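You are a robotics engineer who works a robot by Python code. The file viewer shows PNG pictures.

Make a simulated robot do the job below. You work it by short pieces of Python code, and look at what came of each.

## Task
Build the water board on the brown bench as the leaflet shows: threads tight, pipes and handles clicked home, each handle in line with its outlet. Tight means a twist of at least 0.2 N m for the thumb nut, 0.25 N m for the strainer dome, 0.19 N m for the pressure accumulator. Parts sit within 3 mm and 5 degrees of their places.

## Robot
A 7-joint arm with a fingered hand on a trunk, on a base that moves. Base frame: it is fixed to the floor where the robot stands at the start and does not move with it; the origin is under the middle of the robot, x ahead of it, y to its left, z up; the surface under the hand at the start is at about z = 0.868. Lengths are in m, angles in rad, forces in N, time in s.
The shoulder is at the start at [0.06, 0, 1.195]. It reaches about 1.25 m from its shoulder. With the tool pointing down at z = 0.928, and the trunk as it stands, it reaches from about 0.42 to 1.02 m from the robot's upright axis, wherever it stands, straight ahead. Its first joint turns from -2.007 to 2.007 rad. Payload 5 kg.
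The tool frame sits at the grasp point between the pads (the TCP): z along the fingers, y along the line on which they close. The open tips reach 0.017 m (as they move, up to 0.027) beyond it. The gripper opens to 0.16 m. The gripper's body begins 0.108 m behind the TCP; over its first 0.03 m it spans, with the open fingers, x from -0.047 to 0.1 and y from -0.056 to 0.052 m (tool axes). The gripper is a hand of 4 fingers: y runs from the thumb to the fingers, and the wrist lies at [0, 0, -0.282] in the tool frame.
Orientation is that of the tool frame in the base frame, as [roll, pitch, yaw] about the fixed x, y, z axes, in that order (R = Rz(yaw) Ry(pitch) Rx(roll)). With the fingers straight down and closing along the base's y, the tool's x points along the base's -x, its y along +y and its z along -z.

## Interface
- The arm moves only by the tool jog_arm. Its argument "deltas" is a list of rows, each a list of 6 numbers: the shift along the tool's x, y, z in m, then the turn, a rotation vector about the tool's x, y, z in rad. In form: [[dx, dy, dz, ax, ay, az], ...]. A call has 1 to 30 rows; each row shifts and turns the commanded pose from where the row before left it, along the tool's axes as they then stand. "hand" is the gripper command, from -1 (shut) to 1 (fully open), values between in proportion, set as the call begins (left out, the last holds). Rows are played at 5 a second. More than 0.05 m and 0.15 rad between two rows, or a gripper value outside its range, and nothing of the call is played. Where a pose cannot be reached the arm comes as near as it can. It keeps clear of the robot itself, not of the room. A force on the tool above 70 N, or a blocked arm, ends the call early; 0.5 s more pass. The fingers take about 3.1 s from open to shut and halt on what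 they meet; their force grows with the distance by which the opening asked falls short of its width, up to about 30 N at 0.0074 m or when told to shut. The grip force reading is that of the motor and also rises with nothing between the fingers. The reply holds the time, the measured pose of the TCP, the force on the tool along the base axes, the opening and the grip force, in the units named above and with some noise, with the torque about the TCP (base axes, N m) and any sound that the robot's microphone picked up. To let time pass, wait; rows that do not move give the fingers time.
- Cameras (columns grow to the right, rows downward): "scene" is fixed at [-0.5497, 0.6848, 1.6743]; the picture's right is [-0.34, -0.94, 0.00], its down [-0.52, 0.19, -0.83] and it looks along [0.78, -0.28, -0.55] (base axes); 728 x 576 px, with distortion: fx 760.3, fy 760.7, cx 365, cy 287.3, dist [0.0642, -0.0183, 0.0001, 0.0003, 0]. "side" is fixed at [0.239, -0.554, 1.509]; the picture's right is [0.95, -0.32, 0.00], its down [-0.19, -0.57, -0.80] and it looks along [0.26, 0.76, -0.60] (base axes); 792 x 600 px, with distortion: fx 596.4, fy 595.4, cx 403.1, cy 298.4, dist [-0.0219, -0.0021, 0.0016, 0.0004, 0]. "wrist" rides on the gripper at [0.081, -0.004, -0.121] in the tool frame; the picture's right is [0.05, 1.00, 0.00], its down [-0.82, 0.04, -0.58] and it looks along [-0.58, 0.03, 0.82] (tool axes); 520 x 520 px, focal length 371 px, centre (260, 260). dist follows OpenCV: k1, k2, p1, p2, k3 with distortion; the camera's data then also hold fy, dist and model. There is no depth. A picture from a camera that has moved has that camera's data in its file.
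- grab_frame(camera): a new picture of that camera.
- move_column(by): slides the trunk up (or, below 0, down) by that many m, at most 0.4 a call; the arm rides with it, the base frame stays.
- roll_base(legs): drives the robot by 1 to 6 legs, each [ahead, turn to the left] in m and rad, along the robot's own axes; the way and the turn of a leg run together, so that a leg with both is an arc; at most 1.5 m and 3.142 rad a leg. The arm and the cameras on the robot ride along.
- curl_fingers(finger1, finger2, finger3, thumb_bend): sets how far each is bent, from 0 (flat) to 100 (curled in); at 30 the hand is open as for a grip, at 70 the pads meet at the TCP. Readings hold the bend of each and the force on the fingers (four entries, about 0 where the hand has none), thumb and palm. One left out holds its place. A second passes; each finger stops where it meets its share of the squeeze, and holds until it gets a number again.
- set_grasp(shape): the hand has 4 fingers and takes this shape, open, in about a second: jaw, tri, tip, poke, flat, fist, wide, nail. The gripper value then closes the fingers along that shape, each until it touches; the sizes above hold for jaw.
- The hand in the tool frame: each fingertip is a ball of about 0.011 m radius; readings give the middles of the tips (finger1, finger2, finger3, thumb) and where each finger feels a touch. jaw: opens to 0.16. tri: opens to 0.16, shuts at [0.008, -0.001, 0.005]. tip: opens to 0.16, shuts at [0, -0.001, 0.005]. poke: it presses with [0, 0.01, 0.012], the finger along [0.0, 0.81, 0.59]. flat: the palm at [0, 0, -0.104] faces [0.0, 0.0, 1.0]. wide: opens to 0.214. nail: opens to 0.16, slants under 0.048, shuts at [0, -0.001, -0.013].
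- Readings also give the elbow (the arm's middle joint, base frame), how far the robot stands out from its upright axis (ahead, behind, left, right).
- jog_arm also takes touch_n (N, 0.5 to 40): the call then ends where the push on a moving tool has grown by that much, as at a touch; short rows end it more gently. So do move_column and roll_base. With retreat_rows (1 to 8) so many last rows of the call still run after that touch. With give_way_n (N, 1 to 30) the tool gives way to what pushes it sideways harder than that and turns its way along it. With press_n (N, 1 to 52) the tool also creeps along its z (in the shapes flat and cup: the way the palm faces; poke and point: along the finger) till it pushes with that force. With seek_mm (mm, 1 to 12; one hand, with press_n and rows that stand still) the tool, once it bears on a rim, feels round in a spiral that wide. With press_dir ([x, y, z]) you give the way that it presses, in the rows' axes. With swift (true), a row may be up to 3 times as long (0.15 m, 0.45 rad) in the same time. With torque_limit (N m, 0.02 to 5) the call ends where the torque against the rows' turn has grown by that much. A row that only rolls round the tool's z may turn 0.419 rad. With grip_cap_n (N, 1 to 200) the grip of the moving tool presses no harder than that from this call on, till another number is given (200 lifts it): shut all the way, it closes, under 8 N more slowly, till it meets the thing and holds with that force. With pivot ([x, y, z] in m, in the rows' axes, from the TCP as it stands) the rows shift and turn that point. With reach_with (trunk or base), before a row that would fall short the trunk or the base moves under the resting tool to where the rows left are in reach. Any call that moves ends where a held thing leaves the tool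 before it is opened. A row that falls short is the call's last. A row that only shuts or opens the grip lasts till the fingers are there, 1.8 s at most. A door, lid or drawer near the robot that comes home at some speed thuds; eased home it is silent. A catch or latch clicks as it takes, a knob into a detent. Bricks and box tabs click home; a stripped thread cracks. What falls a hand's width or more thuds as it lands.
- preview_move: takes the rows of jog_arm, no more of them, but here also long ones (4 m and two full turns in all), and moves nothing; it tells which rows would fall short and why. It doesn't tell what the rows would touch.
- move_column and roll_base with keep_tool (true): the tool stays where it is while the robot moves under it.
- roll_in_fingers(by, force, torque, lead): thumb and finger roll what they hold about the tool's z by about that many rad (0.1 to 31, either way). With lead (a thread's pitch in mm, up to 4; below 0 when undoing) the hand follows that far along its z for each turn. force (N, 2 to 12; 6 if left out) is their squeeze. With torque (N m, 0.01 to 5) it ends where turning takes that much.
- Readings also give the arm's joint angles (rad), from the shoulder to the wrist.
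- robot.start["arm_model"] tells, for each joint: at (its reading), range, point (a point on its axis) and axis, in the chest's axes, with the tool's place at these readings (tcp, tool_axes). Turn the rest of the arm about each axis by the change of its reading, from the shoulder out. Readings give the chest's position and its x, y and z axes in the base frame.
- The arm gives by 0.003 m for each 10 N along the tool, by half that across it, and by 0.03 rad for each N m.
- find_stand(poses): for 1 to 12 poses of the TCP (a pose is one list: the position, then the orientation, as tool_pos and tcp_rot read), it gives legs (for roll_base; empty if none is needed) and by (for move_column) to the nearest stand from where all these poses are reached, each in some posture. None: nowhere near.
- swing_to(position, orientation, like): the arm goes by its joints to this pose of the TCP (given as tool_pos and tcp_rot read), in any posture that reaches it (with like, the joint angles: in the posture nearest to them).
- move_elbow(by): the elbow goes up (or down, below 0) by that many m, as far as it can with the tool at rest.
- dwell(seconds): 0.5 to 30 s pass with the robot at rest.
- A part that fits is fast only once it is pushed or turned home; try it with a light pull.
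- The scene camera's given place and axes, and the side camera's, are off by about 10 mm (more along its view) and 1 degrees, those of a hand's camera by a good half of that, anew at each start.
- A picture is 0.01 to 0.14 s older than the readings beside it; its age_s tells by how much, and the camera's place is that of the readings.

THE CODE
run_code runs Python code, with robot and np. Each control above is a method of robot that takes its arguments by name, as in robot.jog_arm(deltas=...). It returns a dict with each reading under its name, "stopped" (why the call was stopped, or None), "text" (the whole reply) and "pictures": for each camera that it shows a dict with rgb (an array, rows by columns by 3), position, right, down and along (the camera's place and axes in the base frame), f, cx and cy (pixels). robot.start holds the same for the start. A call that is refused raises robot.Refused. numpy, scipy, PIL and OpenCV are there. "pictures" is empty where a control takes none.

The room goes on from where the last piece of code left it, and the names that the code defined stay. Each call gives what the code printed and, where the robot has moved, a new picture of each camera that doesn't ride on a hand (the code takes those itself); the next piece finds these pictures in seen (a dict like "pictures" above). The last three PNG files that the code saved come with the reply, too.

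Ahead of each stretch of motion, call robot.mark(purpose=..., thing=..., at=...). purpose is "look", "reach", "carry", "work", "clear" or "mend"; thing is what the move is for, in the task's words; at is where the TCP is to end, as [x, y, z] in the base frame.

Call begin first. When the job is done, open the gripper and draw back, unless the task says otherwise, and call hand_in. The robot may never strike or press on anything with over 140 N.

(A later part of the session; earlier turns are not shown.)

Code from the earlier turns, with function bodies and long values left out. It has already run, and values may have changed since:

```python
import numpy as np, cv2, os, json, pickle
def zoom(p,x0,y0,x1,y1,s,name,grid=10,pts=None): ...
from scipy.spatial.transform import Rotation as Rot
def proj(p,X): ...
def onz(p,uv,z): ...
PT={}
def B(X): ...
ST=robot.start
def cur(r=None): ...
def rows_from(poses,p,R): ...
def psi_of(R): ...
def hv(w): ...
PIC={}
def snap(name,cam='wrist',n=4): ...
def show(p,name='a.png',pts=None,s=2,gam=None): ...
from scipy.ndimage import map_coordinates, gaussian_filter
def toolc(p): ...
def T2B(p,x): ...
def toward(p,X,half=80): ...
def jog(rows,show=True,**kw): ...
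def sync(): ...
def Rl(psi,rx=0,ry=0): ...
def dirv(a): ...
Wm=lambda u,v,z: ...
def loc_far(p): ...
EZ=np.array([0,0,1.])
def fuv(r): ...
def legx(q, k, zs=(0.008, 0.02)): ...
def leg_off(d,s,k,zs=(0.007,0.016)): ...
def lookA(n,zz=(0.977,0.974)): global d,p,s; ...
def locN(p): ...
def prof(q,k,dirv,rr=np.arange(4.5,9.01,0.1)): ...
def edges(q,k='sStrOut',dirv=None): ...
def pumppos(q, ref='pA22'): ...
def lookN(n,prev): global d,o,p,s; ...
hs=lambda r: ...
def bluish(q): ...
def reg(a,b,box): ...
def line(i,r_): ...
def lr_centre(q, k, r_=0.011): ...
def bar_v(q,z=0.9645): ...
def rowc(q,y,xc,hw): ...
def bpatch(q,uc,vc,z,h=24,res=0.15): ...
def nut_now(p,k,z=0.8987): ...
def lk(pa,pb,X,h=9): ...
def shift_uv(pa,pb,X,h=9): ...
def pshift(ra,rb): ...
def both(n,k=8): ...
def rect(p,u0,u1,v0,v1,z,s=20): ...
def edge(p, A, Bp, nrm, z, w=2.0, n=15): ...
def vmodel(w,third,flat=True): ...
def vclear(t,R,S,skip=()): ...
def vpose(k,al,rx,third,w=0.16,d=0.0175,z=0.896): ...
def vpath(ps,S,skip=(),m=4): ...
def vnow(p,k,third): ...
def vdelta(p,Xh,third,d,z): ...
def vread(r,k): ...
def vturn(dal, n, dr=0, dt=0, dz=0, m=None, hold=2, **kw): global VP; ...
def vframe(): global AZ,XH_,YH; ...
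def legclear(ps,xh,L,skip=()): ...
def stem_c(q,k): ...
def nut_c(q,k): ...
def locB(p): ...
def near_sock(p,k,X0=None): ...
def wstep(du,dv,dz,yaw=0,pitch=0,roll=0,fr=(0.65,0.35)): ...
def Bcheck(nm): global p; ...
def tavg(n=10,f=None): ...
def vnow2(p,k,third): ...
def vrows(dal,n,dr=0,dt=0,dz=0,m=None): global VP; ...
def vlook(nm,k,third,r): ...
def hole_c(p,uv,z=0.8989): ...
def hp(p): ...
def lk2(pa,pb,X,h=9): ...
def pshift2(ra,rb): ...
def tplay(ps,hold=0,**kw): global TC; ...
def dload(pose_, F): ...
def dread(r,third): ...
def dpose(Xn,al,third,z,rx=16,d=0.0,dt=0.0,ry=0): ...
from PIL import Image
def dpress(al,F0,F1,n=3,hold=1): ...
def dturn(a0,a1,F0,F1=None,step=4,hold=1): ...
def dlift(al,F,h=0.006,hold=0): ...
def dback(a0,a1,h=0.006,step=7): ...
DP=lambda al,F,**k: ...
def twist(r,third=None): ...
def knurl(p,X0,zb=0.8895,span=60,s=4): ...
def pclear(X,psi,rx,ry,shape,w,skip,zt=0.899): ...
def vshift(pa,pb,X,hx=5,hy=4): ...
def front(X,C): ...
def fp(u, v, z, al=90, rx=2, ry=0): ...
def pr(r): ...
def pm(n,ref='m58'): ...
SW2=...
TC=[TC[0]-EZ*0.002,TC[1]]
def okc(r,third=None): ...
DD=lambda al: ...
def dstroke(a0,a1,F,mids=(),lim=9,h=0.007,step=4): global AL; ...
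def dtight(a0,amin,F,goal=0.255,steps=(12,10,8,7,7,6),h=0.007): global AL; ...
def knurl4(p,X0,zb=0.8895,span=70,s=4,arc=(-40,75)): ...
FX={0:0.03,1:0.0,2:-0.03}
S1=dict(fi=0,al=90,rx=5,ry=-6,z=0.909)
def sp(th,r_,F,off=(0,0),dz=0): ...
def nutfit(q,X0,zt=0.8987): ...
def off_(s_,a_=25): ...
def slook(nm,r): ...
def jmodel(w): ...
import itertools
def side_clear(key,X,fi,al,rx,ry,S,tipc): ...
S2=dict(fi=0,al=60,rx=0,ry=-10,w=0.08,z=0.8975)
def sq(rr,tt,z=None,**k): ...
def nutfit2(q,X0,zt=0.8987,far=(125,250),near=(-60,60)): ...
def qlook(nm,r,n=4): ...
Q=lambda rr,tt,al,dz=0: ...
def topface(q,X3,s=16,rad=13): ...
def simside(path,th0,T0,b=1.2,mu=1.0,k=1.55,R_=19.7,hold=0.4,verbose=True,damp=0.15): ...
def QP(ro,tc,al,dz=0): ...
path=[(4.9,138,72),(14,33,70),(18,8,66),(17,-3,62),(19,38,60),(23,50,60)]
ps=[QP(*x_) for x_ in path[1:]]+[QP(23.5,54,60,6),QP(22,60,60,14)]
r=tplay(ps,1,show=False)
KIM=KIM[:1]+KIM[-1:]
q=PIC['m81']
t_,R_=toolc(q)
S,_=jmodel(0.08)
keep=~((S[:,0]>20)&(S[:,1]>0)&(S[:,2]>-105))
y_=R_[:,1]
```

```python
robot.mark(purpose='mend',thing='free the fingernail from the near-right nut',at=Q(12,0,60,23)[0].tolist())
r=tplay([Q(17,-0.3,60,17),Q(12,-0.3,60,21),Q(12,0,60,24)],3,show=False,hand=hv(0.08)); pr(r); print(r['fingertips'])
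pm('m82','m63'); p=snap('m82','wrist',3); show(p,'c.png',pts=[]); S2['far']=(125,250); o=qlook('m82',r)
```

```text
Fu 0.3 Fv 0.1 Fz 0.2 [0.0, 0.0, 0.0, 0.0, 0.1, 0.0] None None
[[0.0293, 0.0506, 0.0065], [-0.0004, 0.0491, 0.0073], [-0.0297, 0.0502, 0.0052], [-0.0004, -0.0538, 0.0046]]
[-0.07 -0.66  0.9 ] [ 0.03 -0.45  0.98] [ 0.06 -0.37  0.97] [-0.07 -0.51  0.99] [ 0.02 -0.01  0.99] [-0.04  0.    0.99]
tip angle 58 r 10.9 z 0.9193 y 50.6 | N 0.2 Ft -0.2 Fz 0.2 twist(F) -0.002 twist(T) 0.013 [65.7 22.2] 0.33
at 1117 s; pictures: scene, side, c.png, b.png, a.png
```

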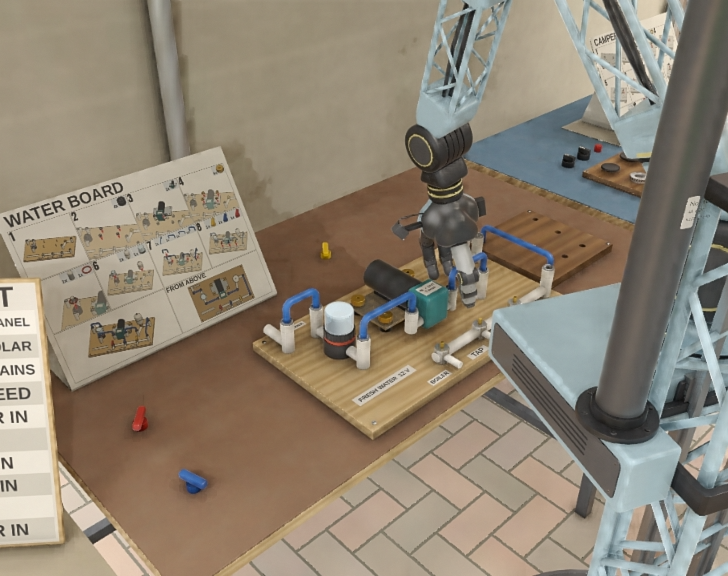

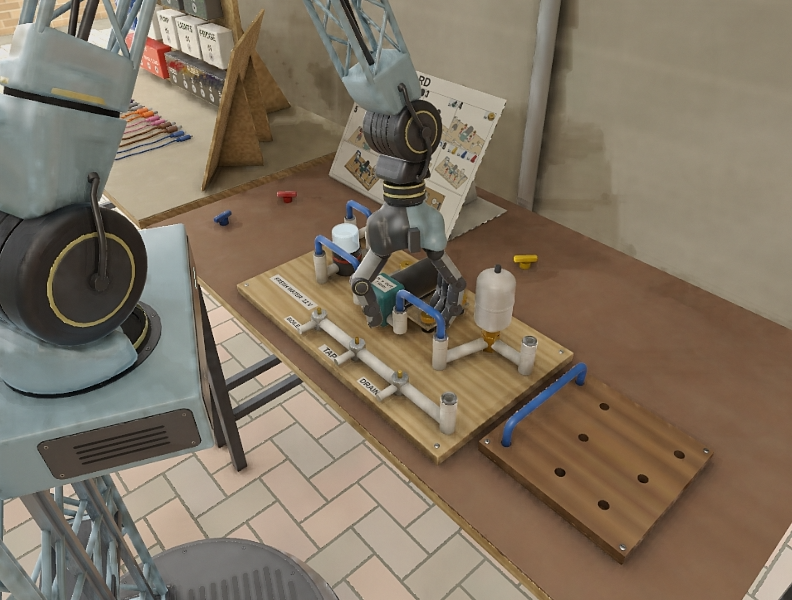

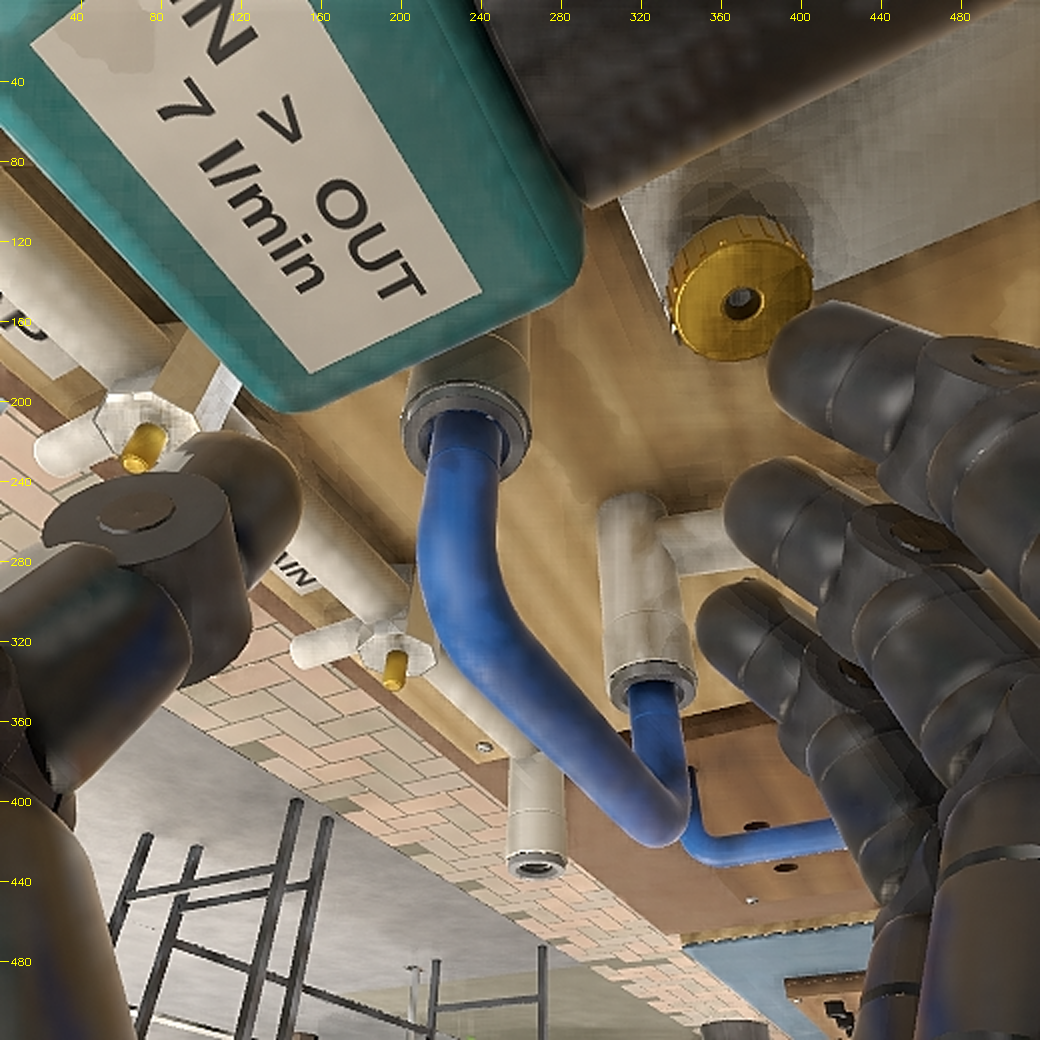

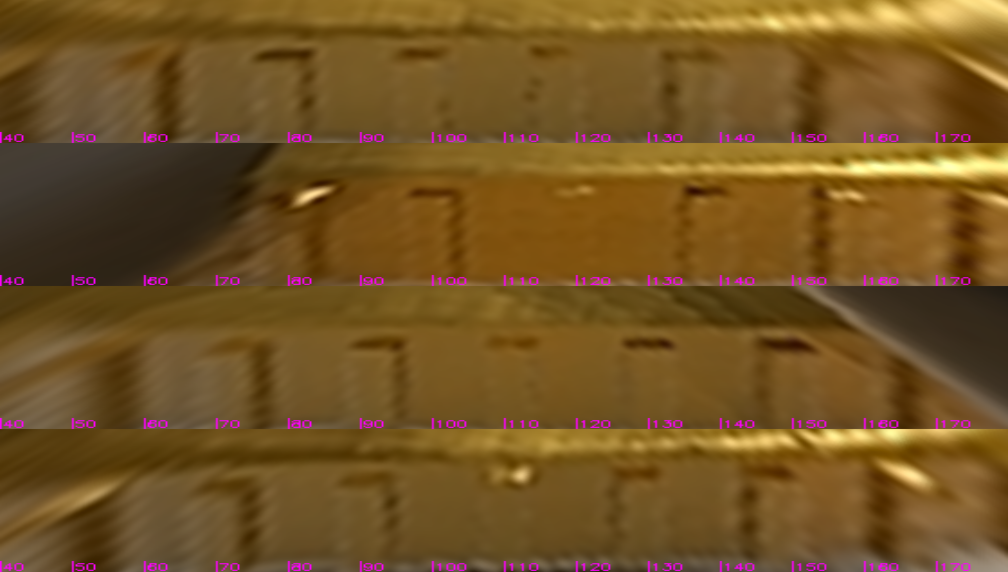

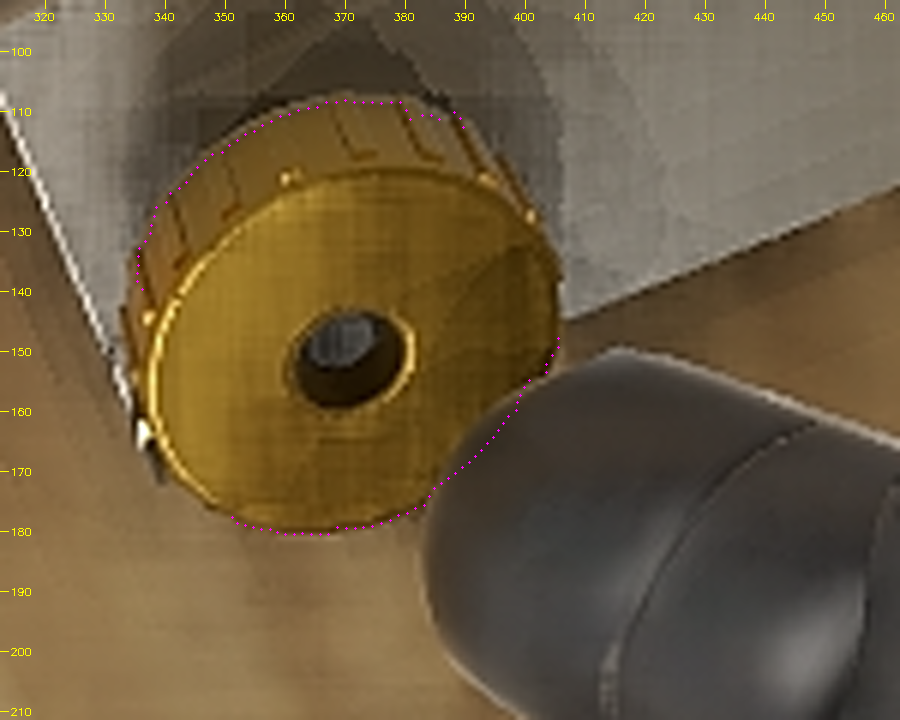

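```python
def lkpx(pa,pb,X,h=8):
    u=proj(pa,X); x0_,y0_=int(round(u[0])),int(round(u[1])); A=hp(pa); Bq=hp(pb)
    yy,xx=np.mgrid[y0_-h:y0_+h+1,x0_-h:x0_+h+1]; d_=np.zeros(2); a_=A[yy,xx].ravel()
    gx=((A[yy,xx+1]-A[yy,xx-1])/2).ravel(); gy=((A[yy+1,xx]-A[yy-1,xx])/2).ravel(); w=np.ones(a_.size)
    for it in range(12):
        b=np.stack([map_coordinates(Bq[...,c],[yy+d_[1],xx+d_[0]],order=3) for c in range(3)],-1).ravel()
        M=np.c_[gx,gy,a_]; s_=np.linalg.lstsq(M*w[:,None],b*w,rcond=None)[0]; d_-=s_[:2]/s_[2]*0.8
        e=M@s_-b; sc=np.median(np.abs(e))*3+1e-4; w=1/np.sqrt(1+(e/sc)**2)
    return d_,np.corrcoef(a_,b)[0,1]
snap('m82s','side',10)
for nm,X in [('pR low',Wm(51.5,-27,0.895)),('pR top',Wm(51.5,-27,0.925)),('head FR low',Wm(31,-44,0.888)),('plate NR',Wm(80,8,0.883)),('motor end',Wm(0,115,0.935)),('pL',Wm(-52,-27,0.895)),('sAccIn',Wm(141,-27,0.875)),('v2',PT['v2']-EZ*0.008)]:
    print('%12s'%nm,lk2(PIC['m74s'],PIC['m82s'],X,7))
I=np.hstack([zoom(PIC[n],345,255,455,345,5,None) for n in ('m74s','m82s')]); Image.fromarray(I).save('a.png')
# from the wrist camera: plate corner and socket against the nut
for nm in ('m74','m82'):
    q=PIC[nm]; X3=nutfit2(q,Wm(65.6,22.8,0),far=(120,200))[0]; dB=B(onz(q,proj(q,X3),0.8987)); print(nm,np.round(dB,1))
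    im=rect(q,dB[0]-25,dB[0]+20,dB[1]-22,dB[1]+23,0.884,s=12); I=im if nm=='m74' else np.hstack([I,im])
Image.fromarray(I).save('b.png')
```

```text
pR low [-0.21 -0.27  0.97]
      pR top [ 0.11 -0.76  0.92]
 head FR low [-0.33 -0.83  0.74]
    plate NR [-0.09 -0.48  0.99]
   motor end [ 2.98  0.94 -0.27]
          pL [0.18 2.8  0.13]
      sAccIn [ 0.3  -0.31  0.99]
          v2 [-0.01  0.01  1.  ]
m74 [ 65.6  23.3 898.7]
m82 [ 65.9  22.3 898.7]
at 1117 s; pictures: a.png, b.png
```

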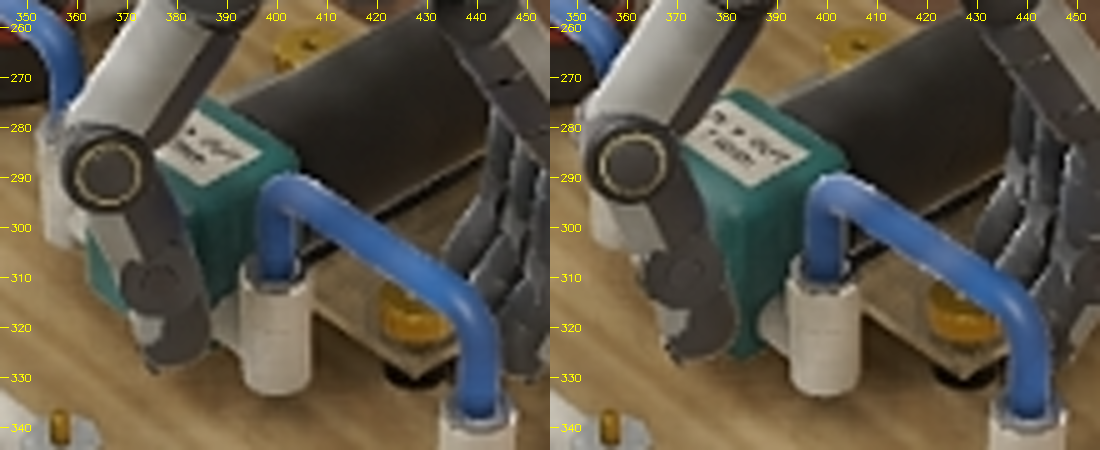

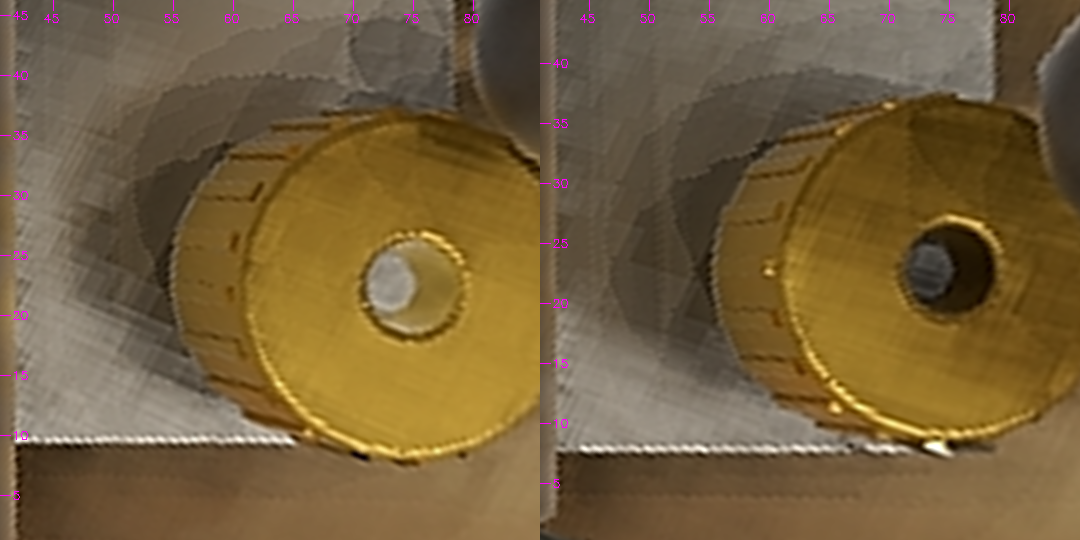

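```python
robot.mark(purpose='work',thing='near-right thumb nut',at=QP(3.5,76,64)[0].tolist())
S2.update(z=0.8968,far=(110,205))
ps=[QP(18,70,62,20),QP(23.5,75,63.5,12),QP(24,76,64,4),QP(23,76,64,0)]+[QP(ro,76,64) for ro in (17,11,6.5,3.2)]
print([vclear(*q_,jmodel(0.08)[0],('stNR','plate'))[:2] for q_ in ps[:4]])
r=tplay(ps,4,show=False); pr(r); KIM=KIM[:1]+KIM[-1:]; o=qlook('m83',r,n=2)
```

```text
[(5.3, 'acc'), (1.6, 'acc'), (1.4, 'acc'), (2.0, 'acc')]
Fu 1.2 Fv 15.3 Fz 0.2 [19.1, 0.1, 0.1, 0.0, 0.0, 0.0] [[0.0275, 0.052, 0.0073], None, None, None] None
tip angle 73 r 19.9 z 0.8978 y 59.2 | N 14.9 Ft 3.4 Fz 0.2 twist(F) 0.041 twist(T) -0.034 [65.8 22.6] 0.11
at 1120 s; pictures: scene, side, b.png, a.png
```

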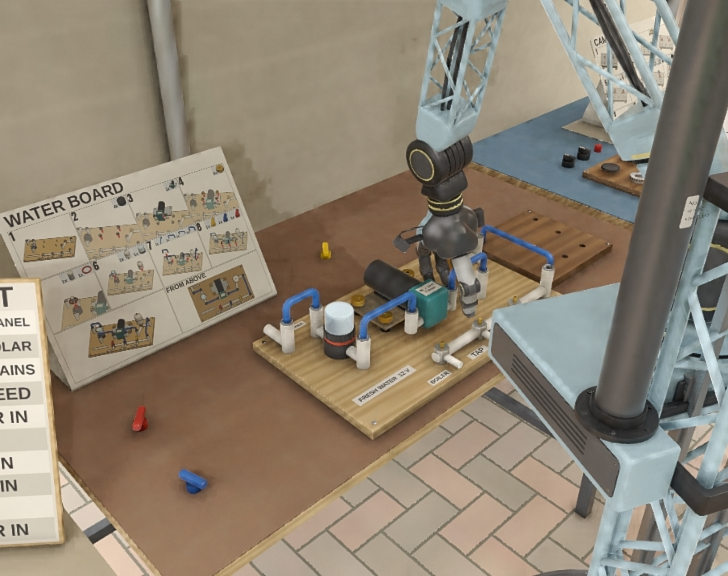

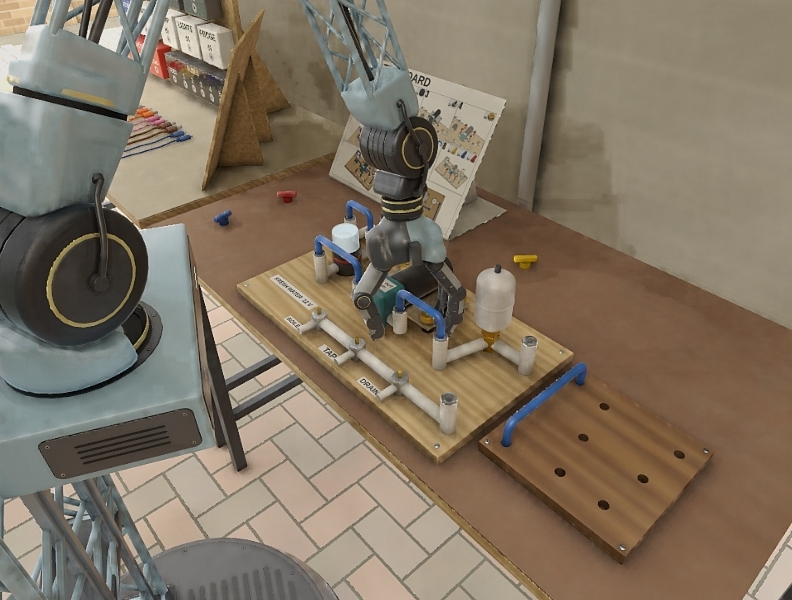

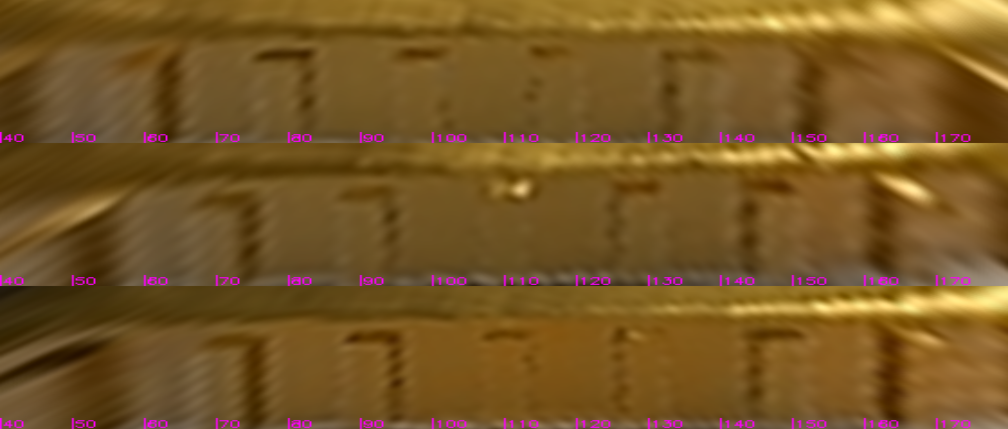

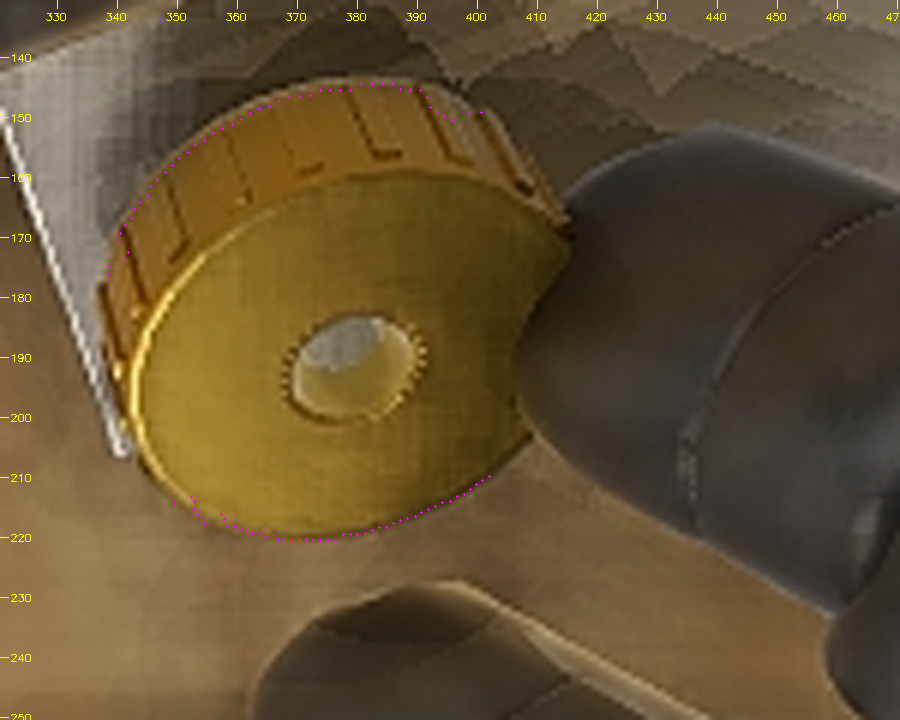

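```python
r=tplay([QP(2.5,76,64)],4,show=False); r_=dict(r); r_.pop('mean force',None); pr(r_); o=qlook('m84',r_,n=1); print(r['fingertips'][0])
def tstroke(o,T=14.5,n=4,step=5.0):
    global TC
    m_=dirv(o['th']-90-66.7); out=dirv(o['th']-22-66.7); R_=TC[1]
    ds=[m_*step/1000]*n+[out*0.006-m_*0.001,out*0.004-m_*0.001,out*0.001]
    rows=[np.r_[R_.T@d_,0,0,0] for d_ in ds]
    r=jog(rows,show=False,touch_n=T,retreat_rows=3); print(r['stopped']); return r
if 21<o['N']<32 and 62<o['th']<88:
    F0=np.array(r['wrist_force']); r=tstroke(o); pr(r); o2=qlook('m85',r,n=2); print(r['fingertips'][0],r['time'])
```

```text
Fu 6.0 Fv 26.7 Fz -1.8 [28.3, 0.1, 0.0, 0.1, 0.1, 0.0] [[0.028, 0.0495, 0.0065], None, None, None] None
tip angle 77 r 18.4 z 0.8997 y 55.8 | N 27.4 Ft -0.1 Fz -1.8 twist(F) -0.001 twist(T) 0.030 [67.8 22.8] 0.11
[0.0298, 0.0558, 0.0066]
stopped in row 7: the force on the tool changed by as much as was asked; the commanded pose now lies on the row's line, as far along as the tool got
Fu 0.1 Fv -0.7 Fz 0.5 [0.0, 0.0, 0.0, 0.0, 0.0, 0.0] None None
tip angle 34 r 37.2 z 0.8969 y 68.3 | N -0.3 Ft -0.7 Fz 0.5 twist(F) -0.008 twist(T) 0.018 [66.3 21.3] 0.09
[0.0304, 0.0683, 0.0048] 1123.2
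at 1123 s; pictures: scene, side, b.png, a.png
```

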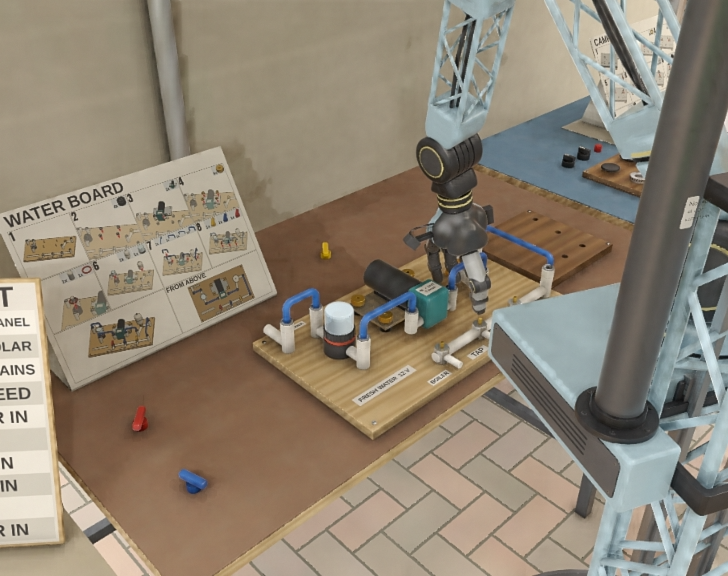

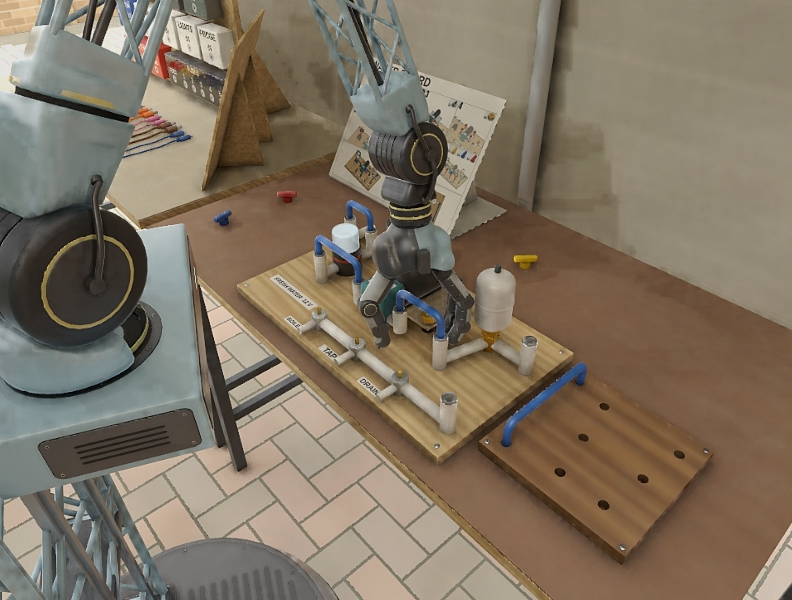

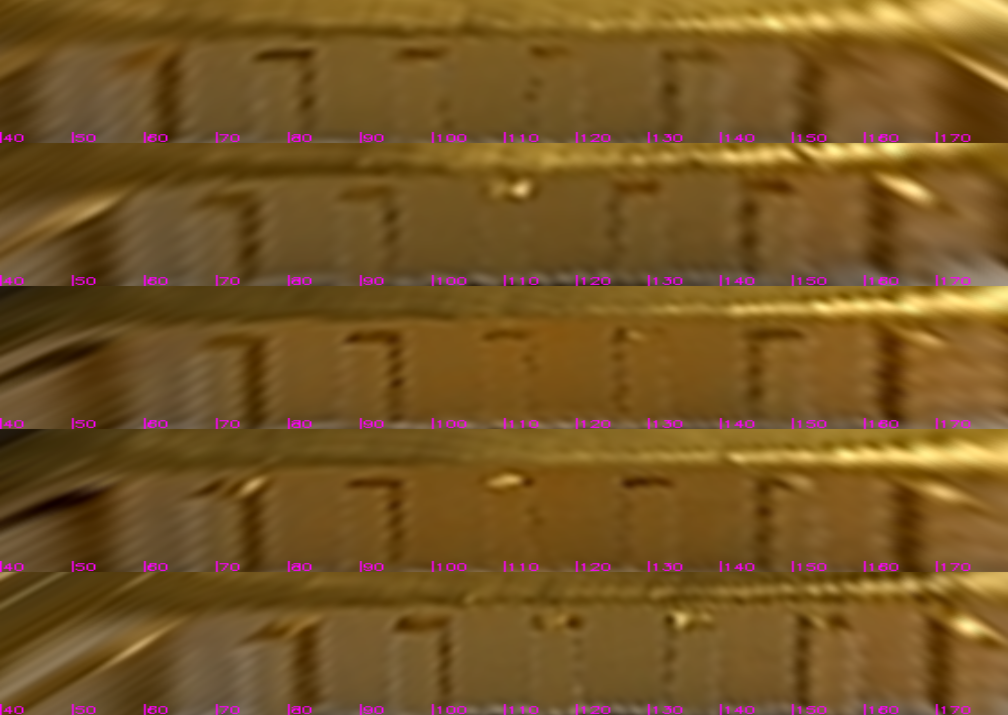

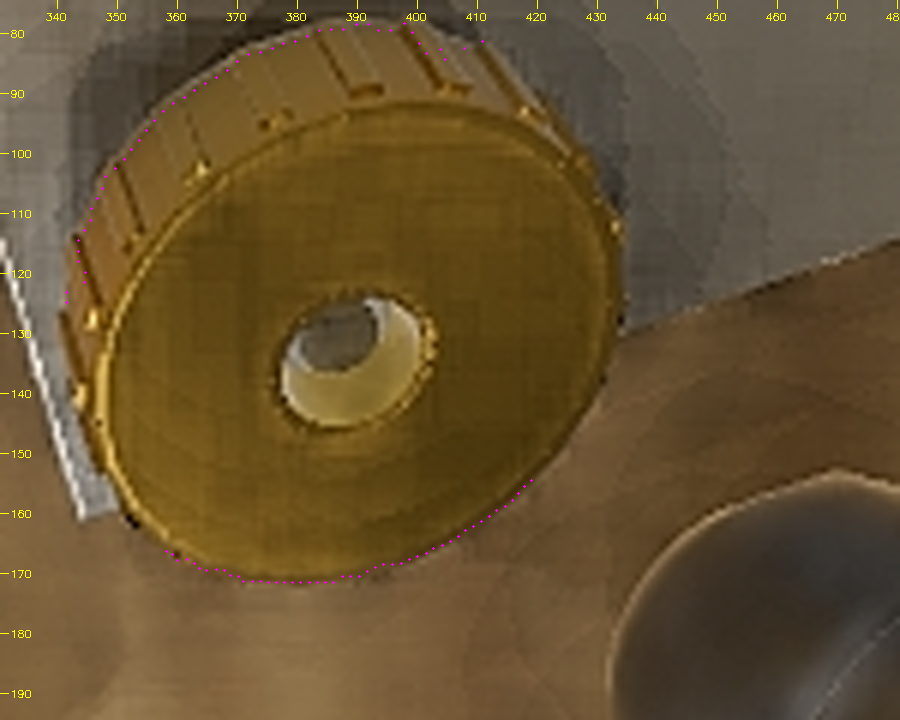

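```python
print(ST['text']); pm('m85','m63')
def sim2(P_,th0,T0,b,mu,k=1.55,R_=19.3,hold=0.1,damp=0.15,slope=0.0042,dirm=None):
    dt=0.004; P_=np.array(P_,float); n=len(P_)-1; tt_=np.arange(0,n*0.2+hold,dt)
    aim=np.array([np.interp(tt_-0.12,np.arange(n+1)*0.2,P_[:,i]) for i in range(3)]).T
    c=P_[0].copy(); th=np.radians(th0); nut=0; r_=12.2; cd=k*damp; pk=0; pf=0
    for a_ in aim:
        dc=(a_-c)/0.15; c+=dc*dt; nn=np.array([np.cos(th),np.sin(th)]); tg=np.array([-nn[1],nn[0]])
        F=k*(c[:2]-R_*nn)+cd*dc[:2]; N=max(0.01,-F@nn); F0=F@tg; wh=np.radians(dc[2]); Th=(T0+slope*np.degrees(-nut))/r_*1000
        f=b*(F0/cd-(R_-r_)*wh)/(1+b/cd); f=min(max(f,-mu*N),mu*N); wn=0
        if -f>Th: f=-Th; v=(F0-f)/cd; wn=min(0,(v-(R_-r_)*wh-f/b)/r_)
        else: v=(F0-f)/cd
        nut+=wn*dt; th+=v/R_*dt; pk=max(pk,-f)
        if dirm is not None: pf=max(pf,(f*tg-N*nn)@dirm)
    return -np.degrees(nut),pf,np.degrees(th),pk
pol=lambda ro,tc,al:(ro*np.cos(np.radians(tc)),ro*np.sin(np.radians(tc)),al)
P1=[pol(*x_) for x_ in path]; m2=np.array([np.cos(np.radians(-13)),np.sin(np.radians(-13))]); c0=np.array(pol(1.7,77,64)[:2])
for sp_ in (5,4):
  P2=[(*(c0+m2*sp_*i),64) for i in range(int(20/sp_)+1)]
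  print('speed',sp_*5)
  for b_v,mu_ in itertools.product((1.0,1.5,2.4),(0.45,0.6,0.8,1.0,1.5)):
    o_=[]
    for T0 in (0.11,0.14,0.17,0.2,0.23):
        a1=sim2(P1,112,T0,b_v,mu_)[0]; a2,pf,th_,pk=sim2(P2,77,T0+0.0042*a1,b_v,mu_,dirm=m2,hold=0.2)
        o_.append('%2.0f/%2.0f F%2.0f T%.2f'%(a1,a2,pf,T0+0.0042*(a1+a2)))
    print(b_v,mu_,' | '.join(o_))
```

```text
time: 1123.2
tool_pos: [0.4762, 0.1031, 0.9085]
tcp_rot: [-3.129, 0.193, 1.523]
wrist_force: [-0.6, -0.4, 0.5]
ft_torque: [-0.04, 0.01, 0.03]
gripper_width: 0.085
grip_force: 0.0
shape: jaw
bend: [41.0, 50.0, 50.0, 50.0]
finger forces: [0.0, 0.0, 0.0, 0.0, 0.0, 0.0]
fingertips: [[0.0304, 0.0683, 0.0048], [-0.0004, 0.0491, 0.0073], [-0.0297, 0.0502, 0.0052], [-0.0004, -0.0538, 0.0046]]
joint angles: [-0.681, 0.529, -0.368, 2.353, 0.024, 0.377, 0.377]
elbow: [0.2949, 0.1667, 1.6075]
joints allow a turn about the tool's z of: [3.665, -4.538]
trunk travel left (down, up): [-0.553, 0.437]
robot x, y, heading: [0.0015, 0.0024, -0.004]
stands out: [0.572, 0.31, 0.35, 0.35]
chest position: [-0.0002, -0.0001, 1.1967]
chest axes: [[1.0, 0.0001, 0.0], [-0.0001, 1.0, -0.0002], [0.0, 0.0002, 1.0]]
stops so far: 1, the hardest at 86 N
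stopped in row 7: the force on the tool changed by as much as was asked; the commanded pose now lies on the row's line, as far along as the tool got
[-0.17 -0.67  0.91] [ 0.   -0.47  0.98] [ 0.07 -0.38  0.97] [-0.14 -0.47  0.99] [ 0.02 -0.06  0.99] [-0.05  0.01  0.98]
speed 25
1.0 0.45  5/ 1 F 8 T0.14 | -0/ 0 F 9 T0.14 | -0/-0 F 9 T0.17 | -0/-0 F 9 T0.20 | -0/-0 F 9 T0.23
1.0 0.6 15/ 0 F10 T0.17 | 10/-0 F10 T0.18 |  4/-0 F10 T0.19 | -0/-0 F10 T0.20 | -0/-0 F10 T0.23
1.0 0.8 27/-0 F11 T0.22 | 22/-0 F11 T0.23 | 17/-0 F11 T0.24 | 12/-0 F11 T0.25 |  7/-0 F11 T0.26
1.0 1.0 32/-0 F12 T0.24 | 25/-0 F12 T0.25 | 19/-0 F12 T0.25 | 13/-0 F12 T0.25 |  7/-0 F12 T0.26
1.0 1.5 32/ 1 F12 T0.25 | 25/ 1 F12 T0.25 | 19/ 0 F12 T0.25 | 13/ 0 F12 T0.25 |  7/-0 F13 T0.26
1.5 0.45  5/ 2 F 9 T0.14 | -0/ 1 F10 T0.14 | -0/-0 F10 T0.17 | -0/-0 F10 T0.20 | -0/-0 F10 T0.23
1.5 0.6 16/ 1 F12 T0.18 | 10/ 0 F12 T0.18 |  4/-0 F12 T0.19 | -0/-0 F12 T0.20 | -0/-0 F12 T0.23
1.5 0.8 29/-0 F14 T0.23 | 24/-0 F14 T0.24 | 20/-0 F14 T0.25 | 15/-0 F14 T0.26 | 11/-0 F14 T0.27
1.5 1.0 36/-0 F15 T0.26 | 30/-0 F15 T0.27 | 24/-0 F15 T0.27 | 17/-0 F15 T0.27 | 11/-0 F15 T0.27
1.5 1.5 36/ 4 F15 T0.28 | 30/ 3 F16 T0.28 | 24/ 3 F16 T0.28 | 17/ 2 F16 T0.28 | 11/ 2 F16 T0.28
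2.4 0.45  6/ 2 F10 T0.14 | -0/ 1 F10 T0.14 | -0/-0 F11 T0.17 | -0/-0 F11 T0.20 | -0/-0 F11 T0.23
2.4 0.6 16/ 2 F13 T0.19 | 10/ 1 F13 T0.19 |  5/-0 F14 T0.19 | -0/-0 F14 T0.20 | -0/-0 F14 T0.23
2.4 0.8 30/ 0 F16 T0.24 | 26/-0 F17 T0.25 | 22/-0 F17 T0.26 | 18/-0 F17 T0.28 | 14/-0 F17 T0.29
2.4 1.0 40/ 0 F19 T0.28 | 34/-0 F19 T0.28 | 27/-0 F19 T0.28 | 21/-0 F19 T0.29 | 14/-0 F19 T0.29
2.4 1.5 40/ 7 F19 T0.31 | 34/ 6 F19 T0.31 | 27/ 6 F19 T0.31 | 21/ 5 F19 T0.31 | 14/ 5 F19 T0.31
speed 20
1.0 0.45  5/ 1 F 8 T0.14 | -0/-0 F 8 T0.14 | -0/-0 F 8 T0.17 | -0/-0 F 8 T0.20 | -0/-0 F 8 T0.23
1.0 0.6 15/-0 F 9 T0.17 | 10/-0 F 9 T0.18 |  4/-0 F 9 T0.19 | -0/-0 F 9 T0.20 | -0/-0 F 9 T0.23
1.0 0.8 27/-0 F 9 T0.22 | 22/-0 F 9 T0.23 | 17/-0 F 9 T0.24 | 12/-0 F 9 T0.25 |  7/-0 F 9 T0.26
1.0 1.0 32/-0 F10 T0.24 | 25/-0 F10 T0.25 | 19/-0 F10 T0.25 | 13/-0 F10 T0.25 |  7/-0 F10 T0.26
1.0 1.5 32/-0 F10 T0.24 | 25/-0 F10 T0.25 | 19/-0 F10 T0.25 | 13/-0 F10 T0.25 |  7/-0 F10 T0.26
1.5 0.45  5/ 2 F 9 T0.14 | -0/ 0 F 9 T0.14 | -0/-0 F 9 T0.17 | -0/-0 F 9 T0.20 | -0/-0 F 9 T0.23
1.5 0.6 16/ 0 F11 T0.18 | 10/-0 F11 T0.18 |  4/-0 F11 T0.19 | -0/-0 F11 T0.20 | -0/-0 F11 T0.23
1.5 0.8 29/-0 F13 T0.23 | 24/-0 F13 T0.24 | 20/-0 F13 T0.25 | 15/-0 F13 T0.26 | 11/-0 F13 T0.27
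1.5 1.0 36/-0 F13 T0.26 | 30/-0 F13 T0.27 | 24/-0 F13 T0.27 | 17/-0 F13 T0.27 | 11/-0 F13 T0.27
1.5 1.5 36/ 2 F14 T0.27 | 30/ 1 F14 T0.27 | 24/ 1 F14 T0.27 | 17/ 0 F15 T0.27 | 11/ 0 F15 T0.28
2.4 0.45  6/ 2 F10 T0.14 | -0/ 1 F10 T0.14 | -0/-0 F10 T0.17 | -0/-0 F10 T0.20 | -0/-0 F10 T0.23
2.4 0.6 16/ 1 F12 T0.18 | 10/ 1 F13 T0.19 |  5/-0 F13 T0.19 | -0/-0 F13 T0.20 | -0/-0 F13 T0.23
2.4 0.8 30/-0 F16 T0.24 | 26/-0 F16 T0.25 | 22/-0 F16 T0.26 | 18/-0 F16 T0.28 | 14/-0 F16 T0.29
2.4 1.0 40/-0 F17 T0.28 | 34/-0 F17 T0.28 | 27/-0 F17 T0.28 | 21/-0 F17 T0.29 | 14/-0 F17 T0.29
2.4 1.5 40/ 5 F18 T0.30 | 34/ 5 F18 T0.30 | 27/ 4 F18 T0.30 | 21/ 4 F18 T0.30 | 14/ 4 F18 T0.30
at 1123 s; pictures: none, as the robot has not moved
```

```python
sync(); TC=list(toolc(PIC['m85'])); TC=[0.5*(TC[0]+cur()[0]),cur()[1]]
S1.update(fi=0,al=74,rx=5,ry=-6,z=0.9095); Xn=Wm(66.6,22.6,0.8989)
def sp2(rr,tt,F,dz=0,w=0.16,**k):
    o={**S1,**k}; R=Rl(o['al']-156.7,o['rx'],o['ry']); x_=FX[o['fi']]
    c=np.r_[Xn[:2]+rr/1000*dirv(o['al']-66.7)[:2]+tt/1000*dirv(o['al']+23.3)[:2],o['z']+dz/1000]
    t_=c-R@np.array([x_,w/2+0.011,0.006])
    return t_-EZ*0.0005*F,R@Rot.from_rotvec([0.0025*F,-0.027*x_*F,0]).as_matrix()
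t_,R_=TC; d_=t_+R_@np.array([0.03,0.051,0.006])-Xn; al_=psi_of(R_)+156.7; rr_,tt_=d_@dirv(al_-66.7)*1000,d_@dirv(al_+23.3)*1000; print(al_,rr_,tt_,d_[2])
ps=[];ws=[]
for k,(s_,dz_) in enumerate(zip((0.1,0.35,0.6,0.8,0.92,1,1,1),(-6,4,11,14,14,11,7,4)),1):
    w_=min(0.16,0.08+0.0103*k); ws.append(w_)
    ps.append(sp2(rr_+(10-rr_)*s_-3*np.sin(np.pi*k/8),tt_+(5.5-tt_)*s_,0,dz_,w=w_,al=al_+(74-al_)*k/8,rx=min(5,1.2*k),ry=-11+5*k/8))
for (t_,R_),w_ in zip(ps,ws): print([vclear(t_,R_,jmodel(w_+e)[0],('stNR','plate'))[:2] for e in (-0.008,0,0.008)])
print(vclear(*TC,jmodel(0.08)[0],('stNR','plate')))
print([vclear(*sp2(10,tt_,0,-4,al=74+e),SW2,('stNR','plate'))[:2] for tt_,e in ((5.5,0),(0,4),(-6,4))])
print(np.round(np.abs(np.array(rows_from(ps,*TC))).max(0),4))
```

```text
63.82307739531255 13.852861713390944 -18.812442884208554 -0.0028850437185394817
[(2.5, 'sAccIn'), (6.0, 'sAccIn'), (4.8, 'acc')]
[(5.8, 'sAccIn'), (9.0, 'sAccIn'), (7.8, 'acc')]
[(10.0, 'sAccIn'), (12.9, 'sAccIn'), (10.6, 'acc')]
[(14.2, 'sAccIn'), (15.4, 'acc'), (12.1, 'acc')]
[(17.0, 'sAccIn'), (16.2, 'acc'), (13.1, 'acc')]
[(19.3, 'sAccIn'), (16.5, 'acc'), (13.4, 'acc')]
[(18.3, 'acc'), (15.2, 'acc'), (12.3, 'acc')]
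[(16.7, 'acc'), (13.8, 'acc'), (10.9, 'acc')]
(4.3, 'acc', (-30, 69, -52))
[(12.8, 'acc'), (7.3, 'acc'), (3.9, 'acc')]
[0.0034 0.0062 0.0117 0.0174 0.0116 0.0239]
at 1123 s; pictures: none, as the robot has not moved
```

```python
r=tplay(ps,2,show=False,hand=1.0); pr(r); print(r['fingertips'])
def tlook(nm,r,n=3,loaded=None):
    q=snap(nm,'wrist',n); fi=S1['fi']
    X3,E,e_=nutfit(q,S1['X']); uc=proj(q,X3); X3=onz(q,uc,0.8987); S1['X']=X3
    tip=np.array(r['fingertips'][fi]); tip[0]=FX[fi]; c=T2B(q,tip); F=np.array(r.get('mean force',r['wrist_force']))
    X4=onz(q,uc,c[2]-0.0105+0.0001*F[2]) if F[2]>3 else X3
    y_=dirv(S1['al']-66.7); x_=dirv(S1['al']+23.3); d_=(c-X4)*1000
    print('rr %.1f tt %.1f z %.4f tip y %.1f | Fy %.1f Fx %.1f Fz %.1f'%(d_@y_,d_@x_,c[2],tip[1]*1000,F@y_,F@x_,F[2]),np.round(B(X3)[:2],1),round(e_,2))
    a=toward(q,X3,0)[0]; a0=S1.setdefault('a0',round(a/10)*10-70); ang=np.arange(a0,a0+140,0.25); zz=np.arange(0.901,0.888,-0.0001)[:130]
    X=X3[None,None,:]+0.0127*np.stack([np.cos(np.radians(ang)),np.sin(np.radians(ang)),0*ang],-1)[None]; X=np.repeat(X,len(zz),0); X[...,2]=zz[:,None]
    uv=proj(q,X).astype(np.float32); im=cv2.remap(q['rgb'],uv[...,0],uv[...,1],cv2.INTER_CUBIC).copy()
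    for a2 in range(int(ang[0]),int(ang[-1]),10): xx=int((a2-ang[0])*4); cv2.line(im,(xx,120),(xx,130),(255,0,255),1); cv2.putText(im,str(a2),(xx+1,128),0,0.3,(255,0,255),1)
    KIM.append(im); Image.fromarray(cv2.resize(np.vstack(KIM[-7:]),None,fx=1.8,fy=1.1)).save('b.png')
    u_=proj(q,np.r_[X3[:2],0.895]); zoom(q,u_[0]-55,u_[1]-50,u_[0]+55,u_[1]+60,6,'a.png',pts=list(E))
    return dict(rr=d_@y_,tt=d_@x_,z=c[2],Fx=F@x_,Fy=F@y_,Fz=F[2])
KIM=[]; S1['X']=Wm(66,22.6,0.8987); o=tlook('m86',r)
```

```text
Fu 0.2 Fv -0.1 Fz 0.0 [0.0, 0.0, 0.1, 0.1, 0.0, 0.0] None None
[[0.0296, 0.0902, 0.0066], [0.0003, 0.0905, 0.0071], [-0.0302, 0.0907, 0.0056], [-0.0002, -0.0935, 0.0039]]
rr 9.0 tt 6.2 z 0.9146 tip y 90.2 | Fy -0.0 Fx -0.3 Fz 0.0 [67.2 22.8] 0.07
at 1125 s; pictures: scene, side, b.png, a.png
```

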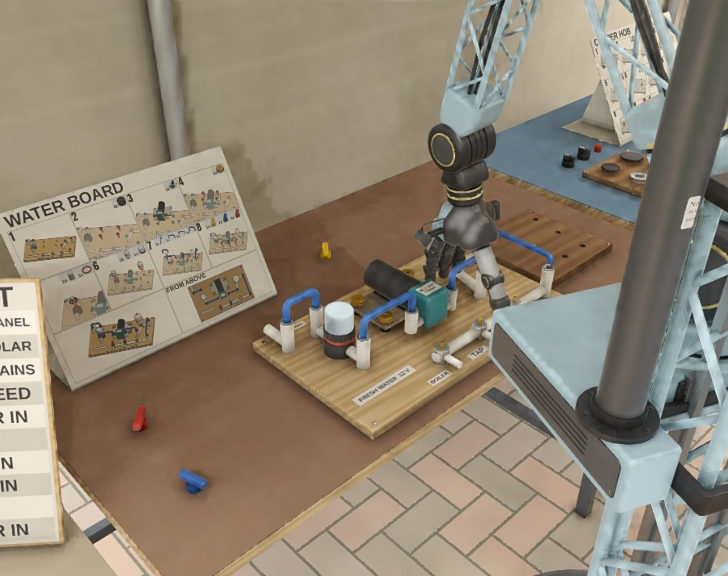

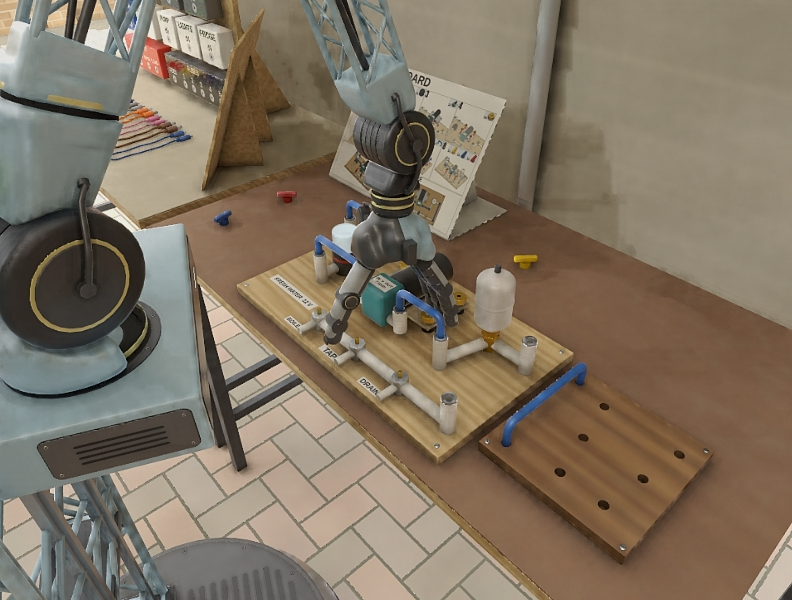

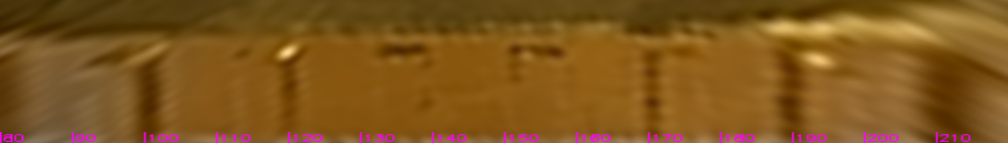

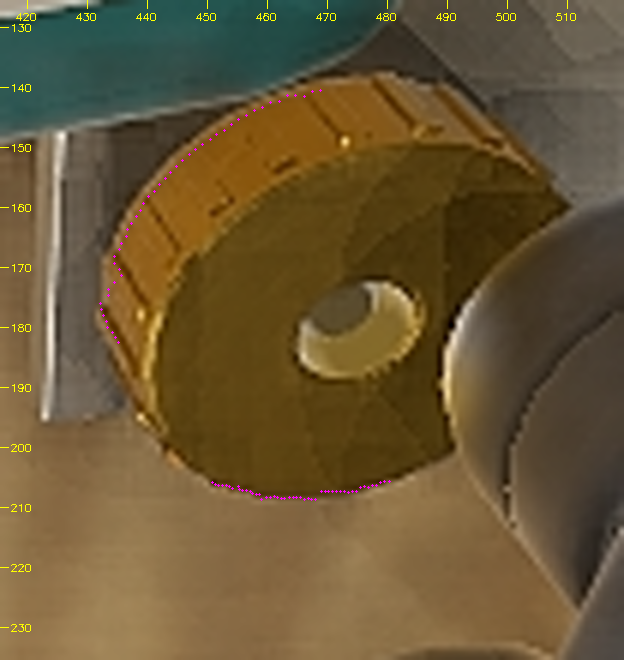

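```python
robot.mark(purpose='work',thing='near-right thumb nut',at=sp2(10,0,0)[0].tolist())
r=tplay([sp2(10,5.3,0,1.5),sp2(10,5.2,5),sp2(9.5,5.1,13),sp2(9,5,21),sp2(8.5,5,28),sp2(8,5,33)],2,show=False); pr(r); r_=dict(r); r_.pop('mean force',None); o=tlook('m87',r_,n=1)
```

```text
Fu -1.2 Fv 6.9 Fz 8.3 [5.5, 0.1, 0.0, 0.0, 0.0, 0.0] [[0.0273, 0.0901, -0.0002], None, None, None] None
rr 11.8 tt 16.2 z 0.8942 tip y 98.0 | Fy 8.8 Fx 4.2 Fz 8.8 [66.5 22.7] 0.15
at 1127 s; pictures: scene, side, b.png, a.png
```

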